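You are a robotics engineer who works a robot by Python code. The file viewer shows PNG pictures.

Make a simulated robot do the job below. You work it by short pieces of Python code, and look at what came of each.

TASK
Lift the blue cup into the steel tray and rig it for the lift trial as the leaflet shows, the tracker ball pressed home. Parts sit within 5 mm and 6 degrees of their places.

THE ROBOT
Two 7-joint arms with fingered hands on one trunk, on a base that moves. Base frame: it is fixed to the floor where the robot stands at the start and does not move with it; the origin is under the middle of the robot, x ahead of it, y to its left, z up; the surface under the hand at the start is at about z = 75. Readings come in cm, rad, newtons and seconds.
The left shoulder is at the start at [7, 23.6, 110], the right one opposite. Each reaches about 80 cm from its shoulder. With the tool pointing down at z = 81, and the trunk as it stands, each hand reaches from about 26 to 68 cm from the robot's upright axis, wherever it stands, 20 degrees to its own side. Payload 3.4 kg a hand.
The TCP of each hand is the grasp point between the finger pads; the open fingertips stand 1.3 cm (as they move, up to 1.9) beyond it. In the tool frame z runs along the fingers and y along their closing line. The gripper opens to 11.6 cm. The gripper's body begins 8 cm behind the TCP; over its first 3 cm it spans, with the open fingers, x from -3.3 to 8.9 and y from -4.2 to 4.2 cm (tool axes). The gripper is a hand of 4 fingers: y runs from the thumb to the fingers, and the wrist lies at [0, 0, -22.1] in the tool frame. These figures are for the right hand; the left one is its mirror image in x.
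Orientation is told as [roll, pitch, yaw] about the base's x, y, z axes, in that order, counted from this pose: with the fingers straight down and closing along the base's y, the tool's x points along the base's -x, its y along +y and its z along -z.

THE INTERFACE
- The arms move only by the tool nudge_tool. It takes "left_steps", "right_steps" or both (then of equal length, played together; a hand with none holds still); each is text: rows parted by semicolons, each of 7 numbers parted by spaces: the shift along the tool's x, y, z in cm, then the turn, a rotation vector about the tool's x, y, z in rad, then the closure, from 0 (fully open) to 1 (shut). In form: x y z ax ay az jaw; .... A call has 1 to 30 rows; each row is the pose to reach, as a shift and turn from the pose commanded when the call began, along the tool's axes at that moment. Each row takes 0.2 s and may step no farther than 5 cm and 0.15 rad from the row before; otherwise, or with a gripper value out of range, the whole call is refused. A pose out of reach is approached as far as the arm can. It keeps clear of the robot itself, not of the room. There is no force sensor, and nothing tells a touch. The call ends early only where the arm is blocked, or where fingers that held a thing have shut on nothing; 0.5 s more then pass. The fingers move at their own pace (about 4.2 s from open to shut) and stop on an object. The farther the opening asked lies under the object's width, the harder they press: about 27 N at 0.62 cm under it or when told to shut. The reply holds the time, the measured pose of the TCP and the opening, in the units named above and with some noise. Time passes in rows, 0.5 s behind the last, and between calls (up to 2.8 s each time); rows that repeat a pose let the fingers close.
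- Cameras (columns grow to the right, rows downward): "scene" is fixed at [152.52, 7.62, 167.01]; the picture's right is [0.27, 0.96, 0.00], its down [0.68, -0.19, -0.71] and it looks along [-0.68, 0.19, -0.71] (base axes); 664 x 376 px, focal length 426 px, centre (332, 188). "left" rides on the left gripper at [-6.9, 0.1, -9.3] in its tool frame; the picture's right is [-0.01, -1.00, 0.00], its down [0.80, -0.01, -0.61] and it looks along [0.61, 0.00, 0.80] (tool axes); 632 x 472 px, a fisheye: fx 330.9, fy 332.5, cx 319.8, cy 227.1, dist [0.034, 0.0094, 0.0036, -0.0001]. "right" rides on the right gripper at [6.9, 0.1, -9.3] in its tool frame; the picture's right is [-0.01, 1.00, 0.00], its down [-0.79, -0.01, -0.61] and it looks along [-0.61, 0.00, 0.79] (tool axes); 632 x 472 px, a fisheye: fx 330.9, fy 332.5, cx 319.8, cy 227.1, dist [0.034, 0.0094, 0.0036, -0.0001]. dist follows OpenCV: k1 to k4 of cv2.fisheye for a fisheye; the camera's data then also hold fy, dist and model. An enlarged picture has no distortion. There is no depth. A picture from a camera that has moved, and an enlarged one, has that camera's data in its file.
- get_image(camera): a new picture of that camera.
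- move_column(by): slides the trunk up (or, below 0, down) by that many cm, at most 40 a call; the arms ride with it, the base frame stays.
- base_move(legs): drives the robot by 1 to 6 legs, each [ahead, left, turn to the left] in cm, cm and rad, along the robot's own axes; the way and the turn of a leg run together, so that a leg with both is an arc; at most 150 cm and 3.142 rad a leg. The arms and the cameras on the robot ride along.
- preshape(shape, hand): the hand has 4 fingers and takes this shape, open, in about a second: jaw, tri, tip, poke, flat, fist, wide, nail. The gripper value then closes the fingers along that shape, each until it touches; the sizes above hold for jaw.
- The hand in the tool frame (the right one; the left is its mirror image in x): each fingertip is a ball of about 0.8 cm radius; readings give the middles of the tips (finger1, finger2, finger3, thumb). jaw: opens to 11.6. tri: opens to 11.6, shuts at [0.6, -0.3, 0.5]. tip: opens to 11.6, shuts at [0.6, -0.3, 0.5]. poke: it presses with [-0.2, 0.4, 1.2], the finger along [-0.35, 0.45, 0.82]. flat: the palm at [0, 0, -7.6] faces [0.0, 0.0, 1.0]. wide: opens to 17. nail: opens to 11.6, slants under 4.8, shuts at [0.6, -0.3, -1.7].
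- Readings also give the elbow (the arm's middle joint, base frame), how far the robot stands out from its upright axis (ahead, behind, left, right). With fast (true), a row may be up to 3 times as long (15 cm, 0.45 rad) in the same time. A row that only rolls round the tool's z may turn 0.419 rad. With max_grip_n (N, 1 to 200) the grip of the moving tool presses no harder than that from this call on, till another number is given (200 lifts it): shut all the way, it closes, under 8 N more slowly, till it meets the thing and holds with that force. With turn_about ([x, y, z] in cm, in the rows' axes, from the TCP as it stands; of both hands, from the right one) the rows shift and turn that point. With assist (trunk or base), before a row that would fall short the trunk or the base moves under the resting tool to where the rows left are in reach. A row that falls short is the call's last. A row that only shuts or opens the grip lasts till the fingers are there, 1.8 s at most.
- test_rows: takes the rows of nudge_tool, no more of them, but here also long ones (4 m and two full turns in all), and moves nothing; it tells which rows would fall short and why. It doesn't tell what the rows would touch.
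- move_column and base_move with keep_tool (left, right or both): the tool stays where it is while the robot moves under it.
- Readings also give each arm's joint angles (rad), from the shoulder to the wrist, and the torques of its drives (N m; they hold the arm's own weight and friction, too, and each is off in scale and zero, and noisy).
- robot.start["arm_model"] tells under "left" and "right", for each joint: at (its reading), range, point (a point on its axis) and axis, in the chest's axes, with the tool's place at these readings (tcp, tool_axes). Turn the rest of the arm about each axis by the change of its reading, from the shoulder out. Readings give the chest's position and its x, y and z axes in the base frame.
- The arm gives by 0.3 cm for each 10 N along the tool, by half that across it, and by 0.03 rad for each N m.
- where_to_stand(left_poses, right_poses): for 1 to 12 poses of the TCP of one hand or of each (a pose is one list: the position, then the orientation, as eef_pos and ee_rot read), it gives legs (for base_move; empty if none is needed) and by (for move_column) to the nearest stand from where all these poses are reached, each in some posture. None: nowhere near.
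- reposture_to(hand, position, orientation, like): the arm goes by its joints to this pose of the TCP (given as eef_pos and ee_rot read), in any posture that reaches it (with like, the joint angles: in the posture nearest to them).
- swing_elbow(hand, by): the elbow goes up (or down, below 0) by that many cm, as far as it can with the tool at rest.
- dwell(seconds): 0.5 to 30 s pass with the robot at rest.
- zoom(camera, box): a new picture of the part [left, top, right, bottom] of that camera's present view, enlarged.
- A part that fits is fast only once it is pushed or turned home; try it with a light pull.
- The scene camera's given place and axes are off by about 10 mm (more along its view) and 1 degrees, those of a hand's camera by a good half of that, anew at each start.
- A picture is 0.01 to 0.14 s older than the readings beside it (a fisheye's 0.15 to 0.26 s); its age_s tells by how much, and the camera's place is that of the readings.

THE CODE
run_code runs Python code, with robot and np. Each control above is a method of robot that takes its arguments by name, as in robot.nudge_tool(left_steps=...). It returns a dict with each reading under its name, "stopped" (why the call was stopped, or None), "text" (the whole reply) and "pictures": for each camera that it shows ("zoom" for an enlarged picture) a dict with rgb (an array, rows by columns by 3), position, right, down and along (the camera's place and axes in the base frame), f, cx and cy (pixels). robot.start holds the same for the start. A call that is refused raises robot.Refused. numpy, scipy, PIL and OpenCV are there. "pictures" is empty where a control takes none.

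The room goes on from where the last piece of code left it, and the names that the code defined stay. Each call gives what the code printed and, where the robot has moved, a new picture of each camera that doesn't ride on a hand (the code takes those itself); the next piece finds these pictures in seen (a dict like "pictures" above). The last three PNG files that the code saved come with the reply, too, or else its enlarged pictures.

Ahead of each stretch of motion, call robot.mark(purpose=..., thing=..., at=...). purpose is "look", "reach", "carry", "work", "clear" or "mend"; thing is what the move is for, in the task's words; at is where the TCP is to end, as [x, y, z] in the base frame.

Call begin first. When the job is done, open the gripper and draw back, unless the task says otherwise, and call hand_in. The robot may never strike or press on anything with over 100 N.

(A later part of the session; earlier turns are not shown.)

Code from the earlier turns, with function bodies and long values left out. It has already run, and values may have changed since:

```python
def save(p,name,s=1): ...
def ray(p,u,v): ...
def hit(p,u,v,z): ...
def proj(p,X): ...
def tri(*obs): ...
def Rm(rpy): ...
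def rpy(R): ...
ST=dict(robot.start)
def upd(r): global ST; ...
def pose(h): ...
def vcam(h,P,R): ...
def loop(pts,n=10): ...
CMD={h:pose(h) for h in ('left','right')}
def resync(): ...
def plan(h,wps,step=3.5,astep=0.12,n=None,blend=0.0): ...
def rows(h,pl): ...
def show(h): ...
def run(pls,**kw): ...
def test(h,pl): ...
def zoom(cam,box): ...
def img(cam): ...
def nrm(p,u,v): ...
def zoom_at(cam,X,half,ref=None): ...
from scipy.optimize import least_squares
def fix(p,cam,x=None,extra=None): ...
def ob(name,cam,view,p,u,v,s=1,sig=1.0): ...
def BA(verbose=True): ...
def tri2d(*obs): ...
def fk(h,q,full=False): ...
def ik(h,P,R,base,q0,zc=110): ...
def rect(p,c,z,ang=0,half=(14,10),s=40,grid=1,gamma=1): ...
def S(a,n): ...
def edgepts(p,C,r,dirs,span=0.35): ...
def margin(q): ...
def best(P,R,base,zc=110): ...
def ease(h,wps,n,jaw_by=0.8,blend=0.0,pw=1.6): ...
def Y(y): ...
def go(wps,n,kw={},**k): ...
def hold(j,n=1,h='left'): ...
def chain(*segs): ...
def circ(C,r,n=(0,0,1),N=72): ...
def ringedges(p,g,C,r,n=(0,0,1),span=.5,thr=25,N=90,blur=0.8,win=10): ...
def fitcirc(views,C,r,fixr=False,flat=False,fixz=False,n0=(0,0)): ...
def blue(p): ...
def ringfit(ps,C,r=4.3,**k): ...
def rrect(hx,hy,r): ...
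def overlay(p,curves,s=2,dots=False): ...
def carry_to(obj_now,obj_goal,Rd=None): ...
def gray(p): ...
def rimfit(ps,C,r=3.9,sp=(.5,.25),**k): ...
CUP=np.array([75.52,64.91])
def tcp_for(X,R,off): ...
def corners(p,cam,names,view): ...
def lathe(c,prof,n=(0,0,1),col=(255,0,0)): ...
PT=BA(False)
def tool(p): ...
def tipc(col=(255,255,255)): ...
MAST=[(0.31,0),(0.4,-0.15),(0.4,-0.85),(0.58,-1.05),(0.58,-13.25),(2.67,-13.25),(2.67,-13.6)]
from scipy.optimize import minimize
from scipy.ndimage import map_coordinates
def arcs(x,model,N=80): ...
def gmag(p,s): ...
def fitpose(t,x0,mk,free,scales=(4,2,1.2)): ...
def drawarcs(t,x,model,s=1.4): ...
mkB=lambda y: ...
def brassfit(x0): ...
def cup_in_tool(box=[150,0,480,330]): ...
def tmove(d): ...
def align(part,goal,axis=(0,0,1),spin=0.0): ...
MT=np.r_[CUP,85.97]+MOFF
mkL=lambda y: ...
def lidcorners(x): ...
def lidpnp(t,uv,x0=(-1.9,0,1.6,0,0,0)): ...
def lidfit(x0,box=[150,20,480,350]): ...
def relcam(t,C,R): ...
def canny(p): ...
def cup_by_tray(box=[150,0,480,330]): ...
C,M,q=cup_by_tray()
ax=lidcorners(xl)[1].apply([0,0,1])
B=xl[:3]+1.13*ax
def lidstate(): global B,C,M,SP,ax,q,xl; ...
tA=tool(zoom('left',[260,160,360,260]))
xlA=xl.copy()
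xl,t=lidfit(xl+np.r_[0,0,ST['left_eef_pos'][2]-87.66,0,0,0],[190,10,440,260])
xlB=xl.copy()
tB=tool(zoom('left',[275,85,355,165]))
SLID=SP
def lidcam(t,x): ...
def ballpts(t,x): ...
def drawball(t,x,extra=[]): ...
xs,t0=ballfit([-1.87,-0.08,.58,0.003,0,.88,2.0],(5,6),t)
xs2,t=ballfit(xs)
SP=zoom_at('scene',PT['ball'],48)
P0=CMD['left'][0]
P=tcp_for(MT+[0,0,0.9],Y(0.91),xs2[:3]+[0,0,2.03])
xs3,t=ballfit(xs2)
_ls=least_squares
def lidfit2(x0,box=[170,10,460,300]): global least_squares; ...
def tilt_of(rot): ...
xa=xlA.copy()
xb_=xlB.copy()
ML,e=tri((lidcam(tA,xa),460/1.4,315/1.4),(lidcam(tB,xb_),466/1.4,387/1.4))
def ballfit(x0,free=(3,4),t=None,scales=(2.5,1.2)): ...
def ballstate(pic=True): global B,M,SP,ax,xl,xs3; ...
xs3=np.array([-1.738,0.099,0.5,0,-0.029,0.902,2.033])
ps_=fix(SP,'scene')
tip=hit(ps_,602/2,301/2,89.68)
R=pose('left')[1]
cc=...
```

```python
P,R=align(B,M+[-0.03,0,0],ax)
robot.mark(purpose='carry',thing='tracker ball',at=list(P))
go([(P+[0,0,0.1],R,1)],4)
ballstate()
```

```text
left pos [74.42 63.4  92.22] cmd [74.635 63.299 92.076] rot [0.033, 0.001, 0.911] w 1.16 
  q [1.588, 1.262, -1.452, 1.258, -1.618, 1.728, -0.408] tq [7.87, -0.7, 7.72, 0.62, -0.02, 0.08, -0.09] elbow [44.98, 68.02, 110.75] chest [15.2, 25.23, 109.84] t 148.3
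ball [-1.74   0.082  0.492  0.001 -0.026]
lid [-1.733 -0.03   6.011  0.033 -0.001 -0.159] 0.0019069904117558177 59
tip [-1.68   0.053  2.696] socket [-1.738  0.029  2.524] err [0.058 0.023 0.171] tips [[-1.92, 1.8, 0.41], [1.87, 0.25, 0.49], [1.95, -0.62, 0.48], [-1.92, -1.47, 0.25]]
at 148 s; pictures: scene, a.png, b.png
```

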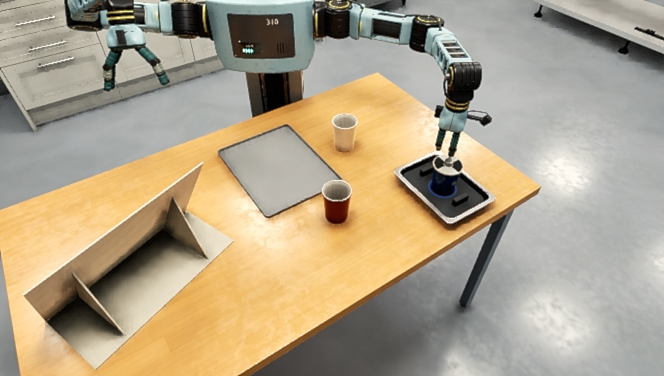

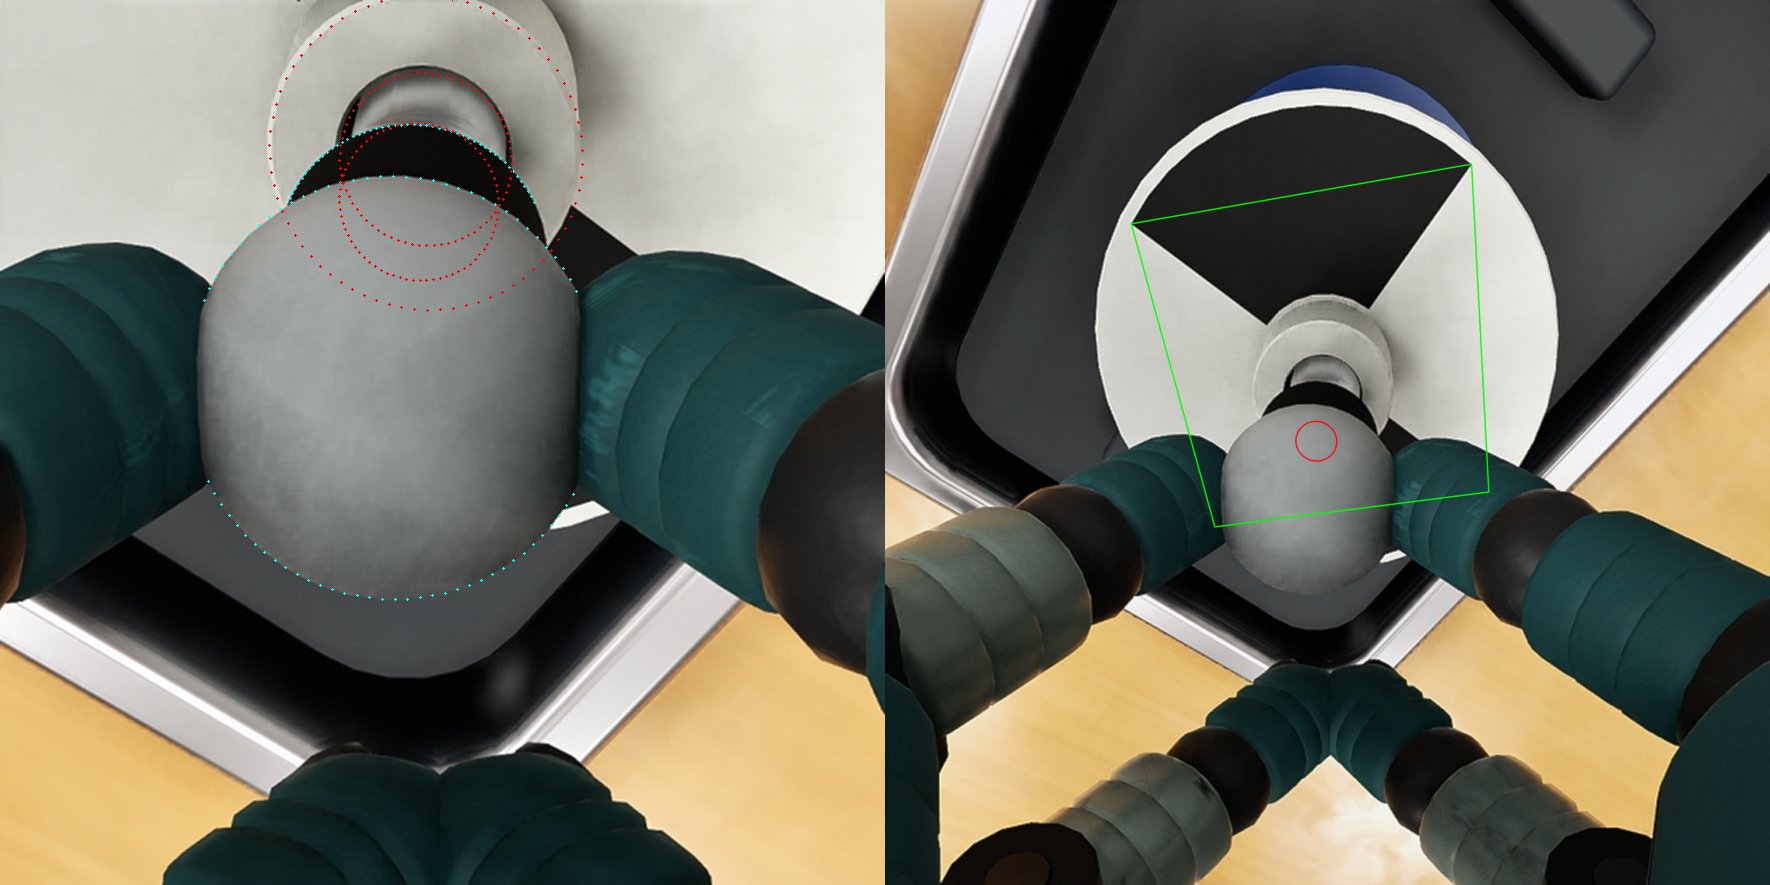

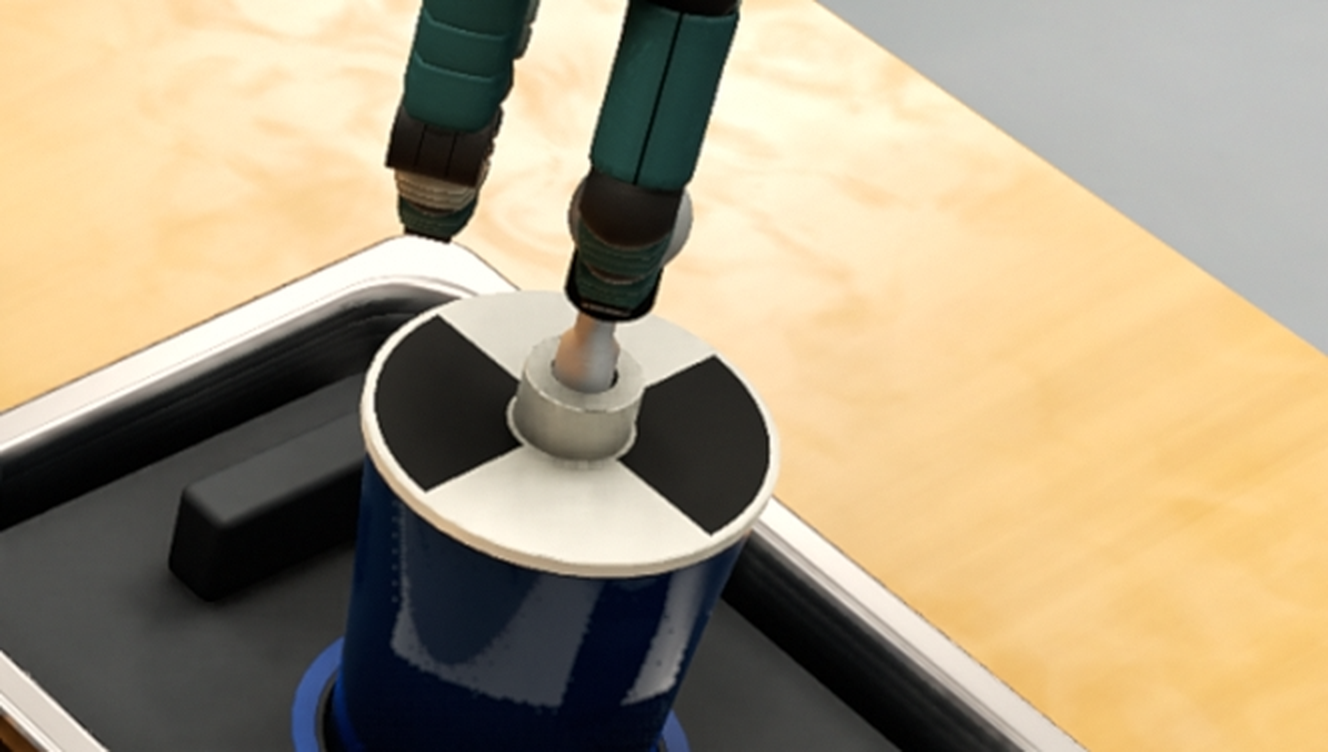

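```python
Pn=tmove([0.04,0.02,0])
robot.mark(purpose='work',thing='tracker ball',at=list(Pn-[0,0,1.1]))
run({'left':chain(lambda:plan('left',[(Pn-[0,0,.15],None,1)],n=1),lambda:plan('left',[(Pn-[0,0,1.1],None,1)],n=5))})
ballstate()
```

```text
left pos [74.54 63.23 91.18] cmd [74.594 63.28  90.977] rot [0.033, -0.001, 0.911] w 1.16 
  q [1.566, 1.267, -1.457, 1.267, -1.616, 1.702, -0.405] tq [6.54, -0.53, 6.84, 0.72, -0.04, 0.07, 0.0] elbow [44.93, 67.93, 110.09] chest [15.15, 25.18, 109.85] t 149.8
ball [-1.741  0.081  0.479 -0.001 -0.026]
lid [-1.807 -0.063  4.984  0.033  0.001 -0.158] 0.002994920208416136 64
tip [-1.76   0.02   1.669] socket [-1.744  0.028  2.511] err [-0.016 -0.008 -0.843] tips [[-1.95, 1.72, 0.39], [1.87, 0.25, 0.49], [1.95, -0.62, 0.48], [-1.92, -1.47, 0.25]]
at 150 s; pictures: scene, a.png, b.png
```

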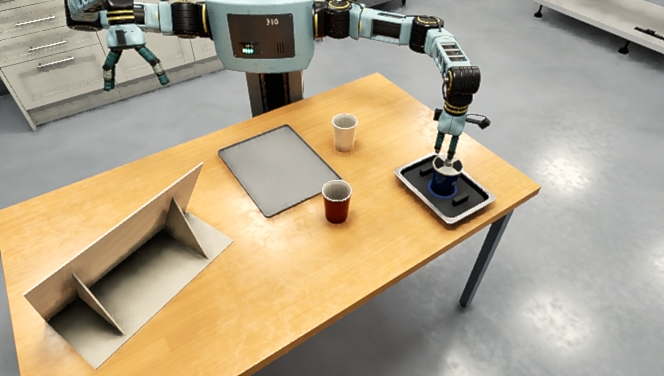

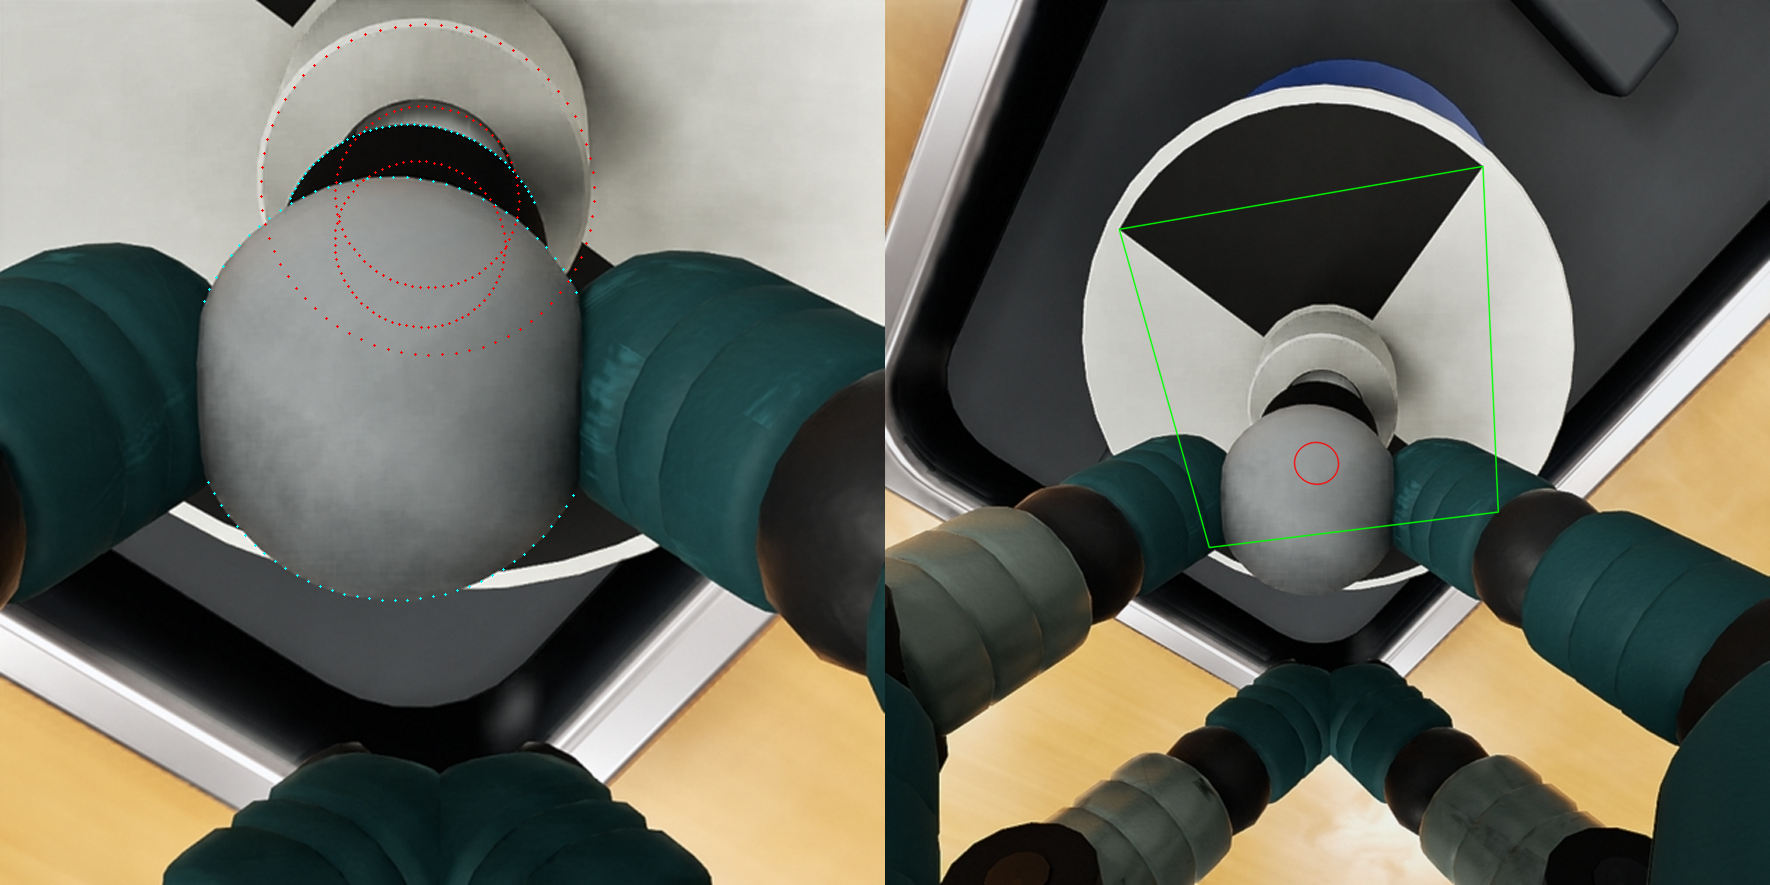

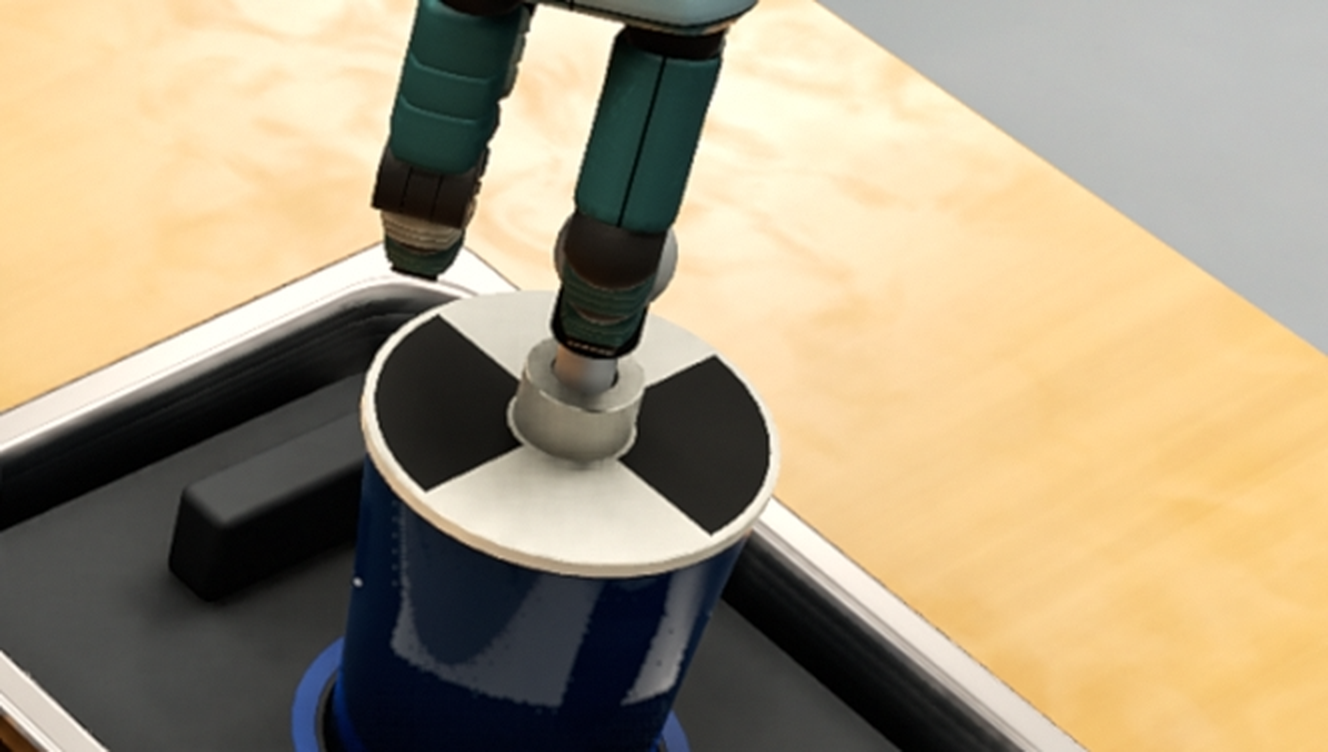

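```python
Pc=CMD['left'][0].copy()
def force(ref=(7.7,-0.6,7.9,0.7)):
    P,T,pts,axs=fk('left',ST['left_joint angles'],True);J=np.cross(axs,P-pts)[:4];d=np.array(ST['left_joint torques'][:4])-ref
    print('push down, N about',-(J[:,2]@d)/(J[:,2]@J[:,2]))
force()
run({'left':plan('left',[(Pc-[0,0,0.9],None,1)],n=5)});force()
ballstate()
```

```text
push down, N about 0.030925627240315973
left pos [74.54 63.19 90.82] cmd [74.594 63.28  90.077] rot [0.028, -0.01, 0.913] w 1.23 
  q [1.557, 1.265, -1.457, 1.267, -1.625, 1.686, -0.4] tq [2.0, -1.14, 1.09, 0.38, 0.46, -0.13, -0.06] elbow [44.86, 67.77, 110.29] chest [15.06, 25.05, 110.05] t 151.2
push down, N about 0.17026614315457023
ball [-1.748  0.076  0.356  0.008 -0.026]
lid [-1.783 -0.044  4.766  0.028  0.01  -0.157] 0.0020591284253108633 65
tip [-1.766  0.022  1.451] socket [-1.732  0.023  2.389] err [-0.035 -0.001 -0.938] tips [[-1.95, 1.72, 0.39], [1.87, 0.25, 0.49], [1.95, -0.62, 0.48], [-1.92, -1.47, 0.25]]
at 151 s; pictures: scene, a.png, b.png
```

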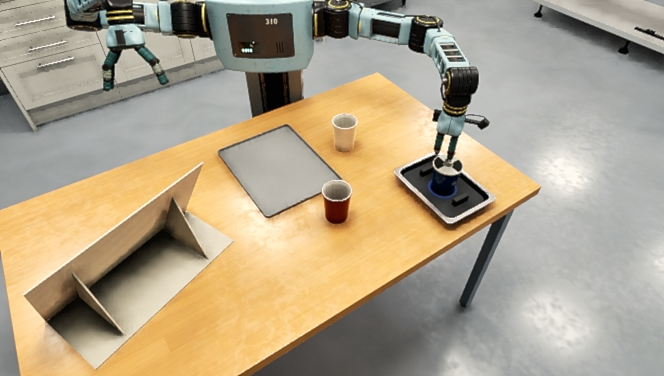

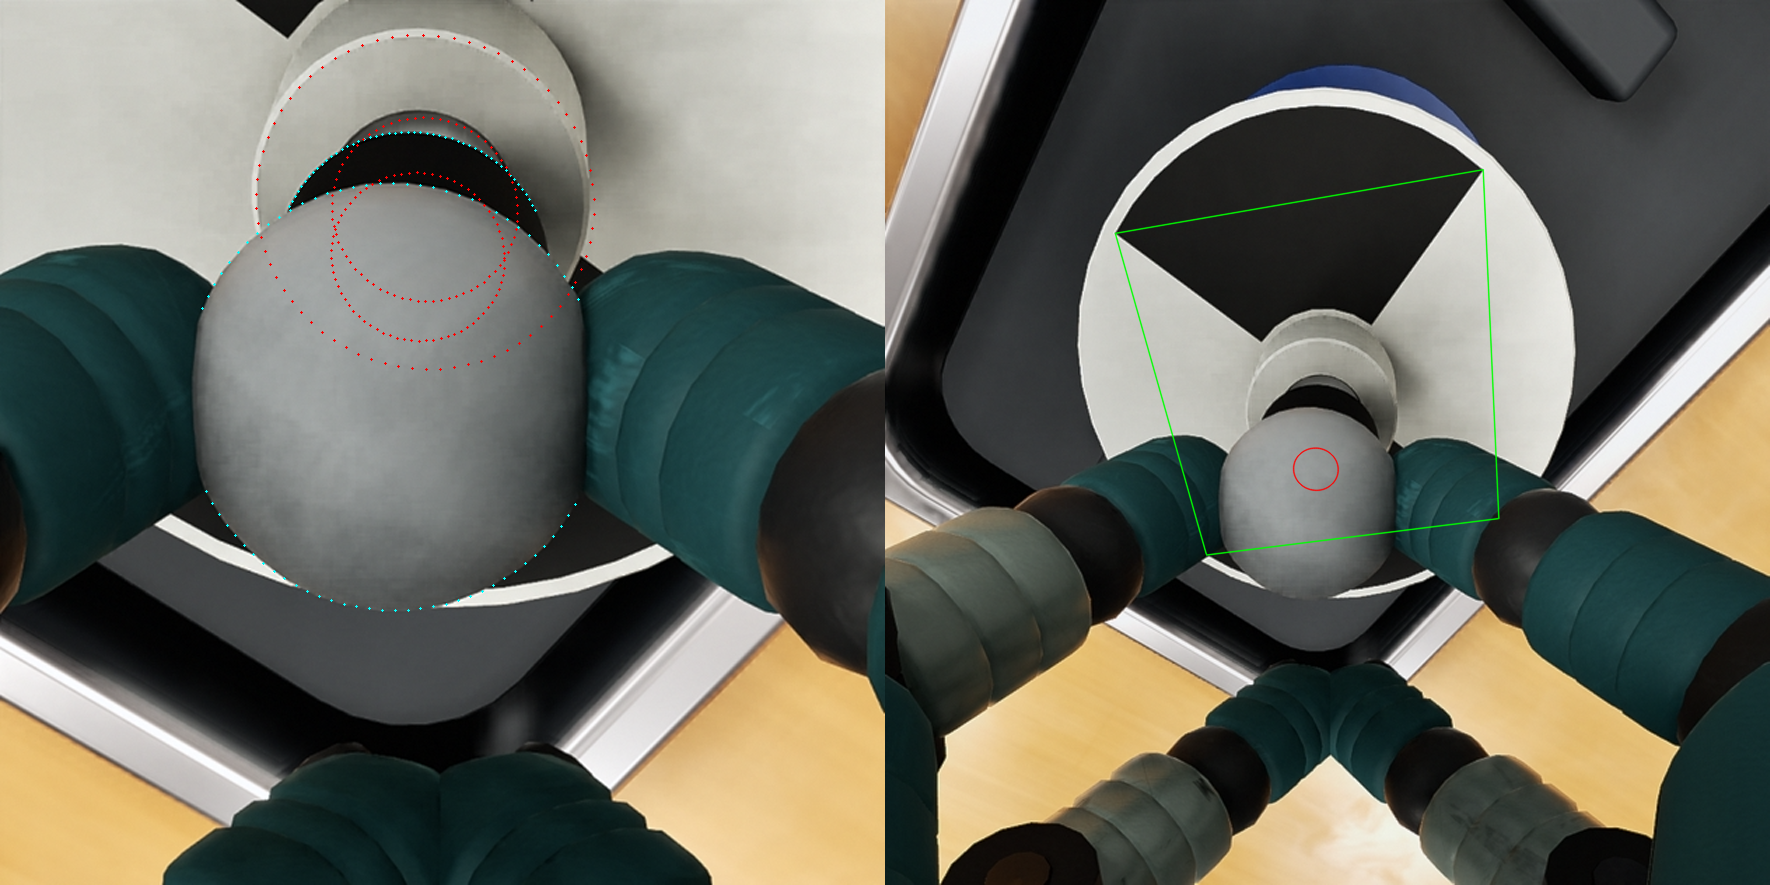

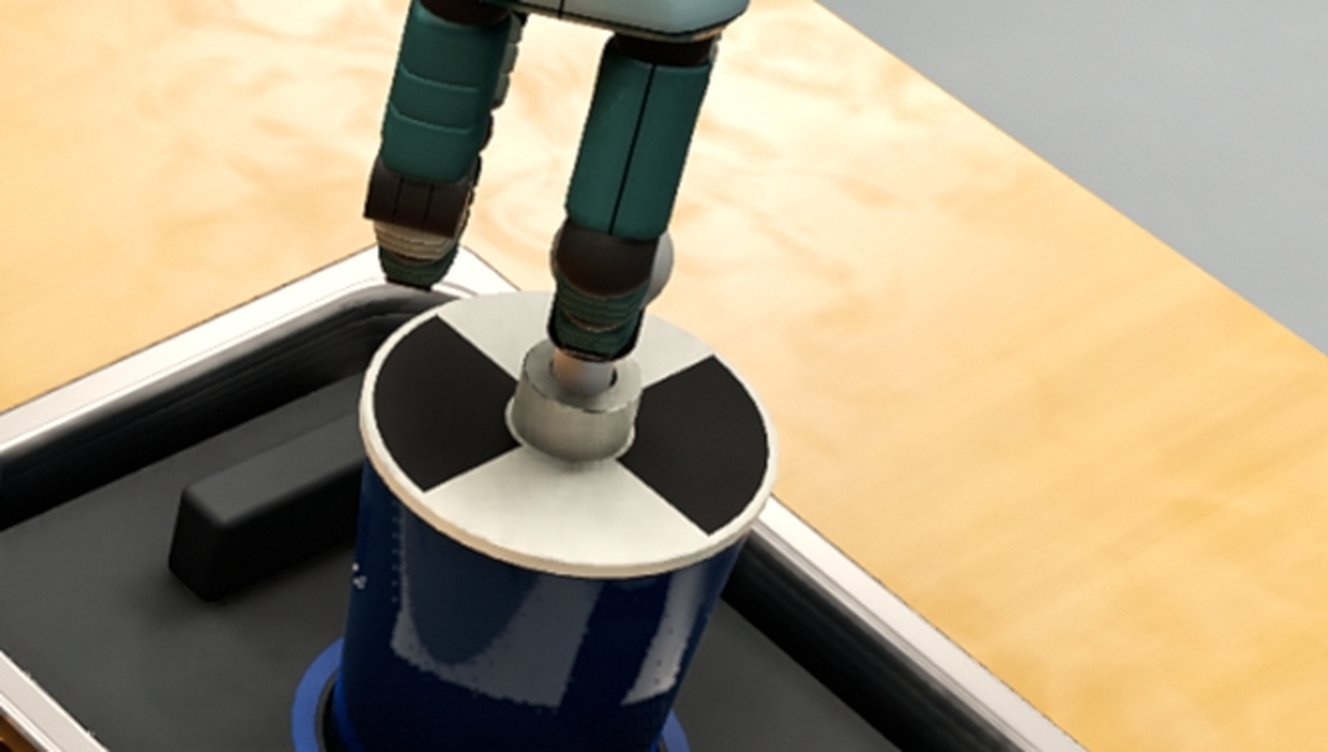

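```python
robot.mark(purpose='work',thing='tracker ball',at=list(Pc+[0,0,0.95]))
run({'left':plan('left',[(Pc+[0,0,0.95],None,1)],n=6)});force()
ballstate()
S(np.hstack([overlay(fix(SLID,'scene'),[],5)[300:1200,1150:1850],overlay(fix(SP,'scene'),[],5)[300:1200,1150:1850]]),'b.png')
```

```text
left pos [74.61 63.5  91.93] cmd [74.594 63.28  91.927] rot [0.032, 0.004, 0.912] w 1.15 
  q [1.637, 1.264, -1.52, 1.258, -1.597, 1.712, -0.407] tq [9.05, -1.12, 9.75, 0.47, -0.05, 0.1, -0.11] elbow [44.82, 67.79, 110.59] chest [15.39, 25.32, 110.05] t 153.0
push down, N about -0.04358007773872469
ball [-1.745  0.041  0.5   -0.003 -0.004]
lid [-1.836 -0.006  5.692  0.032 -0.004 -0.16 ] 0.0015973005953227037 60
tip [-1.772  0.073  2.377] socket [-1.752  0.034  2.533] err [-0.021  0.039 -0.156] tips [[-1.95, 1.72, 0.39], [1.87, 0.25, 0.49], [1.95, -0.62, 0.48], [-1.95, -1.63, 0.36]]
at 153 s; pictures: scene, a.png, b.png
```

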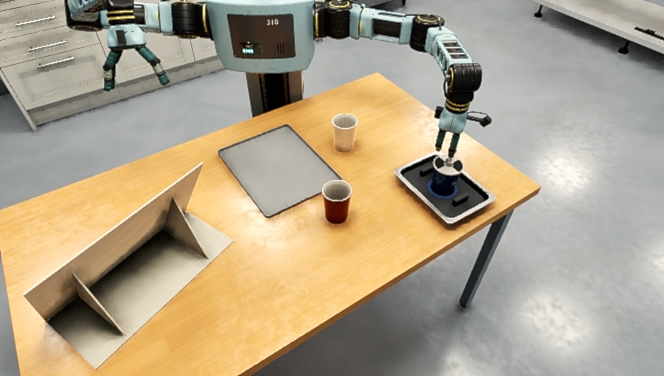

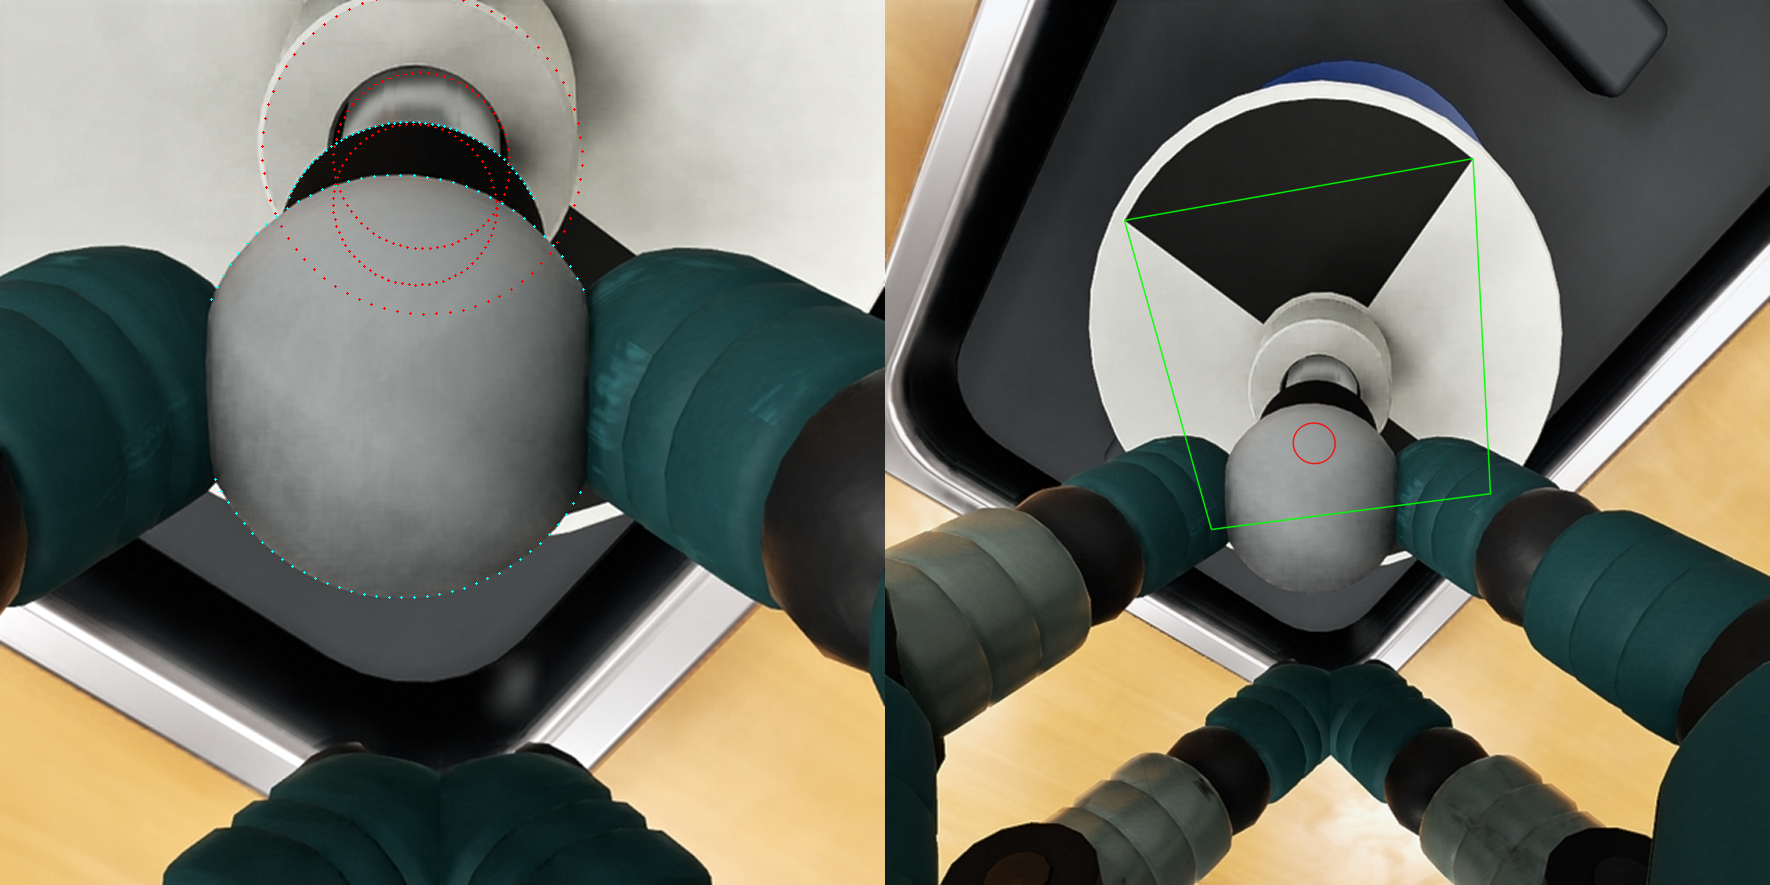

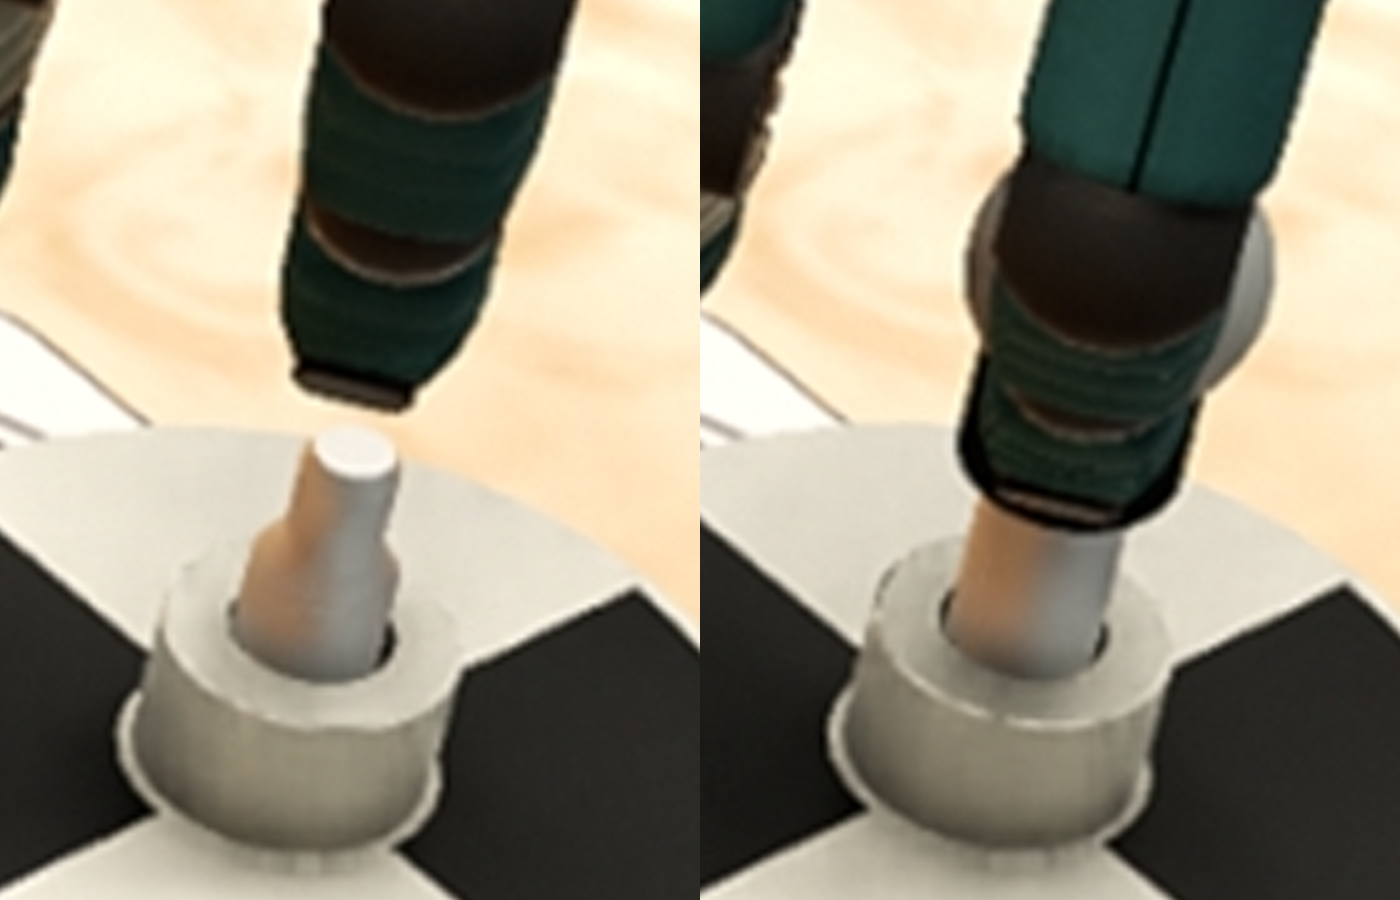

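```python
def plumb():
    dn=pose('left')[1].T@np.array([0,0,-1.]);off=xs3[:3]-(xl[:3]-dn*(xl[2]-xs3[2]));print('ball off lid axis',off[:2],'lean',xs3[3:5]-dn[:2],'ball above lid',xl[2]-xs3[2]);return off
plumb()
robot.mark(purpose='work',thing='tracker ball',at=list(Pc))
run({'left':plan('left',[(tmove([0.0,0.11,0])-[0,0,0.55],None,1)],n=3)});force()
ballstate();plumb();
```

```text
ball off lid axis [ 0.07  -0.119] lean [0.001 0.028] ball above lid 5.191432880319387
left pos [74.57 63.36 91.36] cmd [74.508 63.348 91.38 ] rot [0.032, 0.002, 0.912] w 1.15 
  q [1.623, 1.267, -1.524, 1.264, -1.595, 1.696, -0.405] tq [8.49, -1.0, 9.52, 0.39, -0.07, 0.0, -0.08] elbow [45.16, 67.85, 110.76] chest [15.39, 25.32, 110.05] t 154.0
push down, N about -0.0318342565340959
ball [-1.743  0.042  0.504 -0.002 -0.005]
lid [-1.802  0.022  5.216  0.032 -0.002 -0.16 ] 0.0024247310651016717 63
tip [-1.745  0.101  1.901] socket [-1.746  0.031  2.537] err [ 0.002  0.07  -0.636] tips [[-1.95, 1.72, 0.39], [1.87, 0.25, 0.49], [1.95, -0.62, 0.48], [-1.95, -1.63, 0.36]]
ball off lid axis [ 0.049 -0.131] lean [0.    0.027] ball above lid 4.7114649282862056
at 154 s; pictures: scene, a.png, b.png
```

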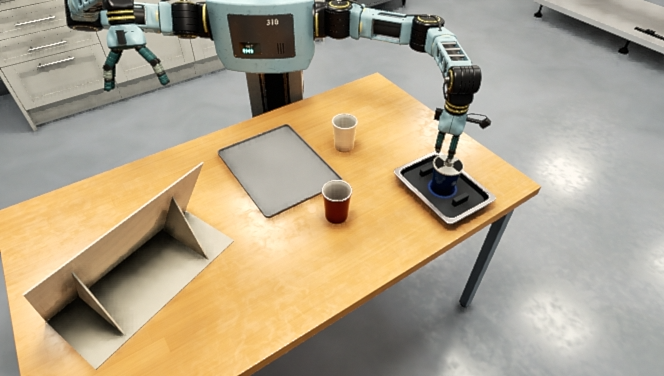

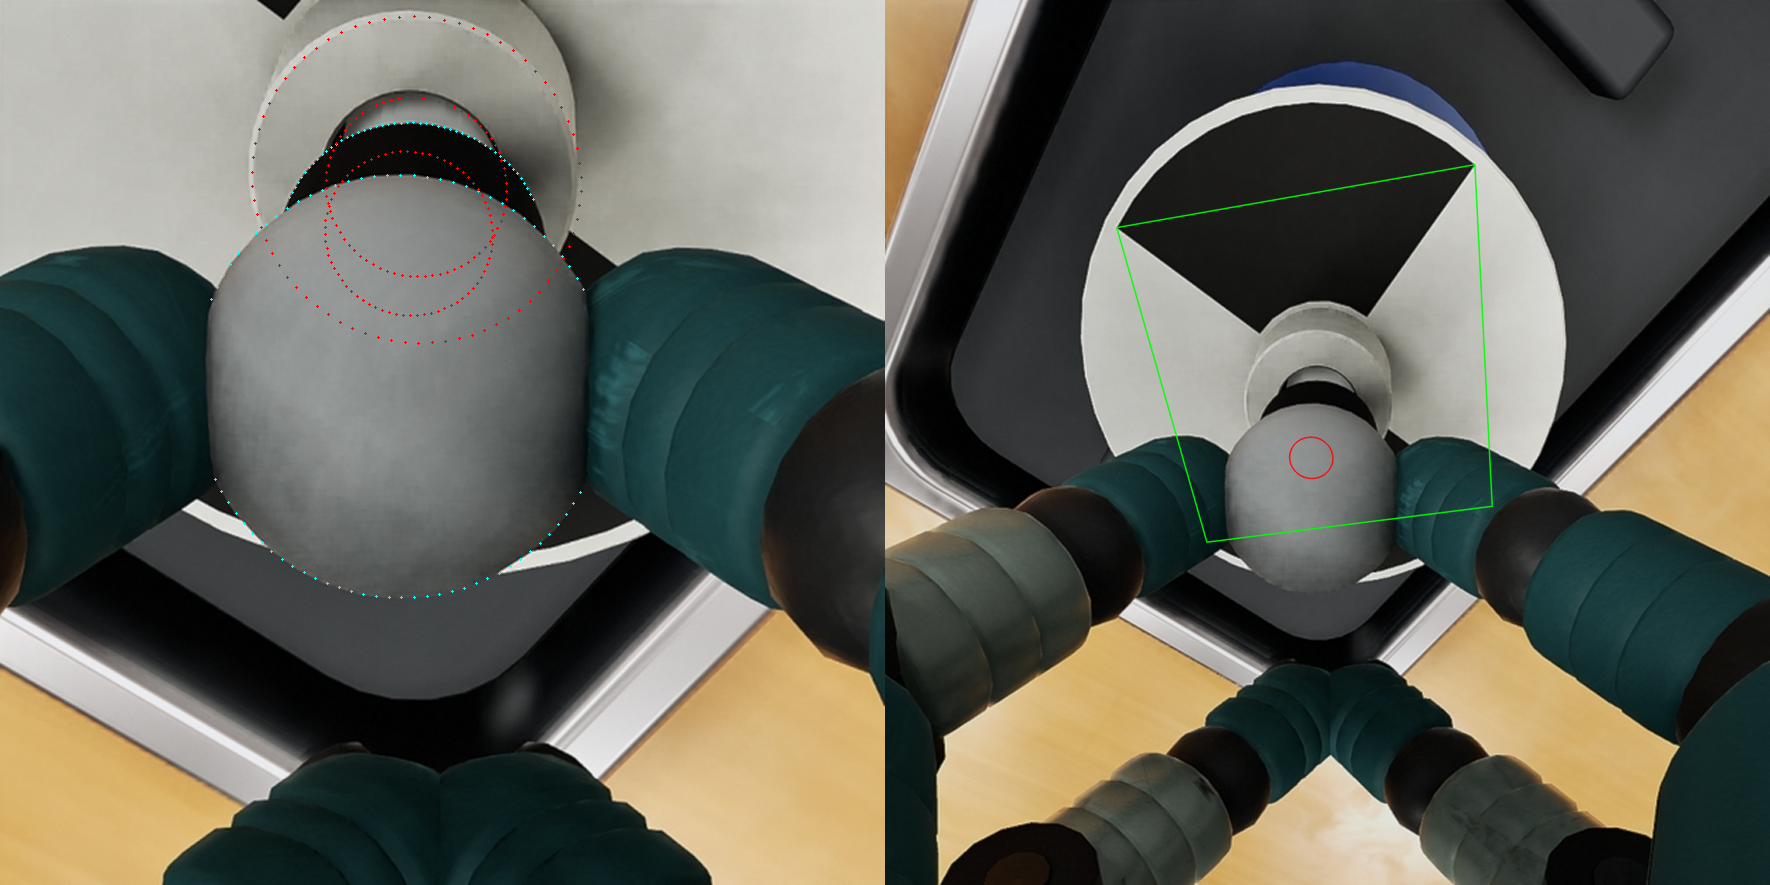

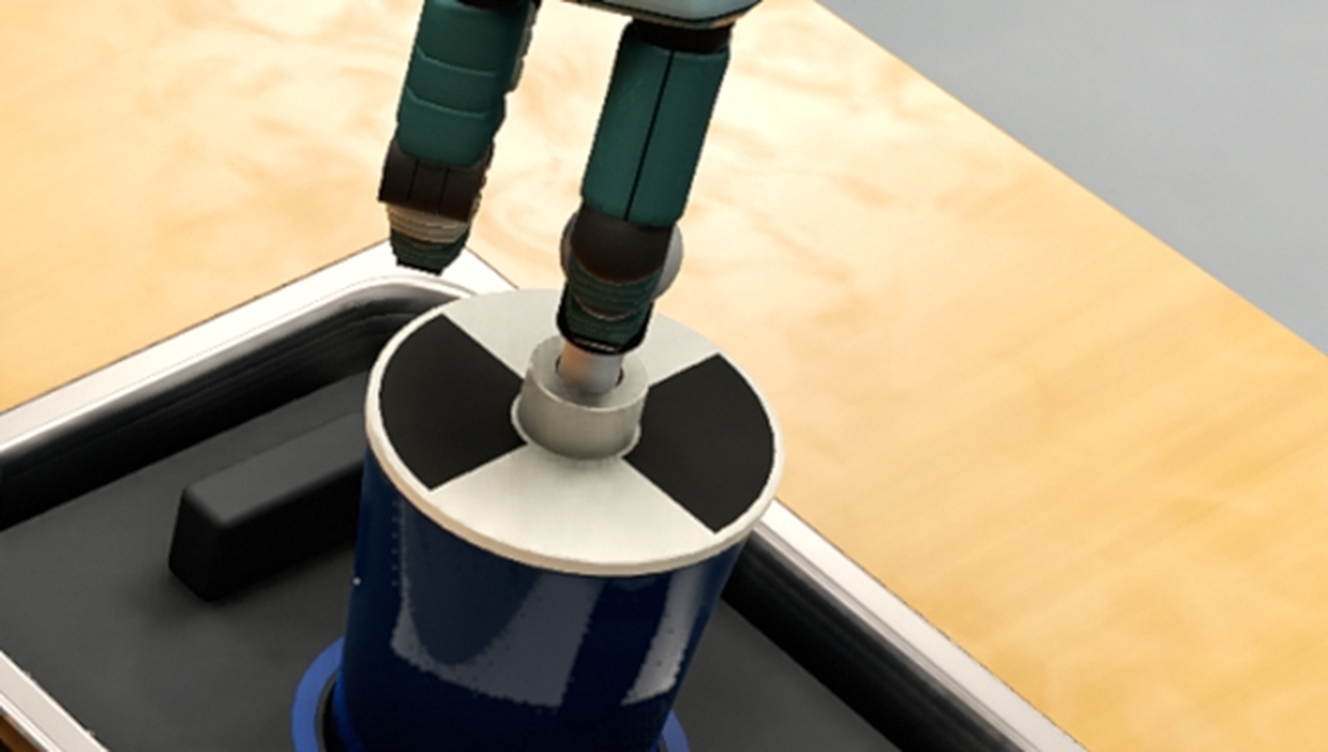

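```python
P,R=align(xs3[:3],xs3[:3]+[0,0.10,0.08],ax)
run({'left':plan('left',[(P,R,1)],n=3)});force()
ballstate();plumb();C_,_,_=cup_by_tray();print('lid off cup',xl[:3]-C_)
```

```text
left pos [74.41 63.51 91.17] cmd [74.416 63.418 91.303] rot [0.001, 0.001, 0.912] w 1.15 
  q [1.616, 1.302, -1.517, 1.302, -1.587, 1.665, -0.401] tq [7.9, -0.43, 9.94, 0.78, 0.0, -0.08, -0.06] elbow [44.11, 68.38, 110.75] chest [15.39, 25.32, 110.05] t 155.1
push down, N about -0.02752759885342672
ball [-1.746  0.038  0.496 -0.    -0.002]
lid [-1.79  -0.032  5.067  0.001 -0.001 -0.16 ] 0.002531722564750094 63
tip [-1.736 -0.055  1.751] socket [-1.747  0.034  2.529] err [ 0.01  -0.089 -0.778] tips [[-1.95, 1.72, 0.39], [1.87, 0.25, 0.49], [1.95, -0.62, 0.48], [-1.95, -1.63, 0.36]]
ball off lid axis [0.039 0.065] lean [ 0.001 -0.001] ball above lid 4.5713016425928865
rim by readings [-1.792 -0.026  5.198] by tray [-1.761 -0.217  5.445] 0.7536562085151672
lid off cup [-0.028  0.185 -0.378]
at 155 s; pictures: scene, a.png, b.png
```

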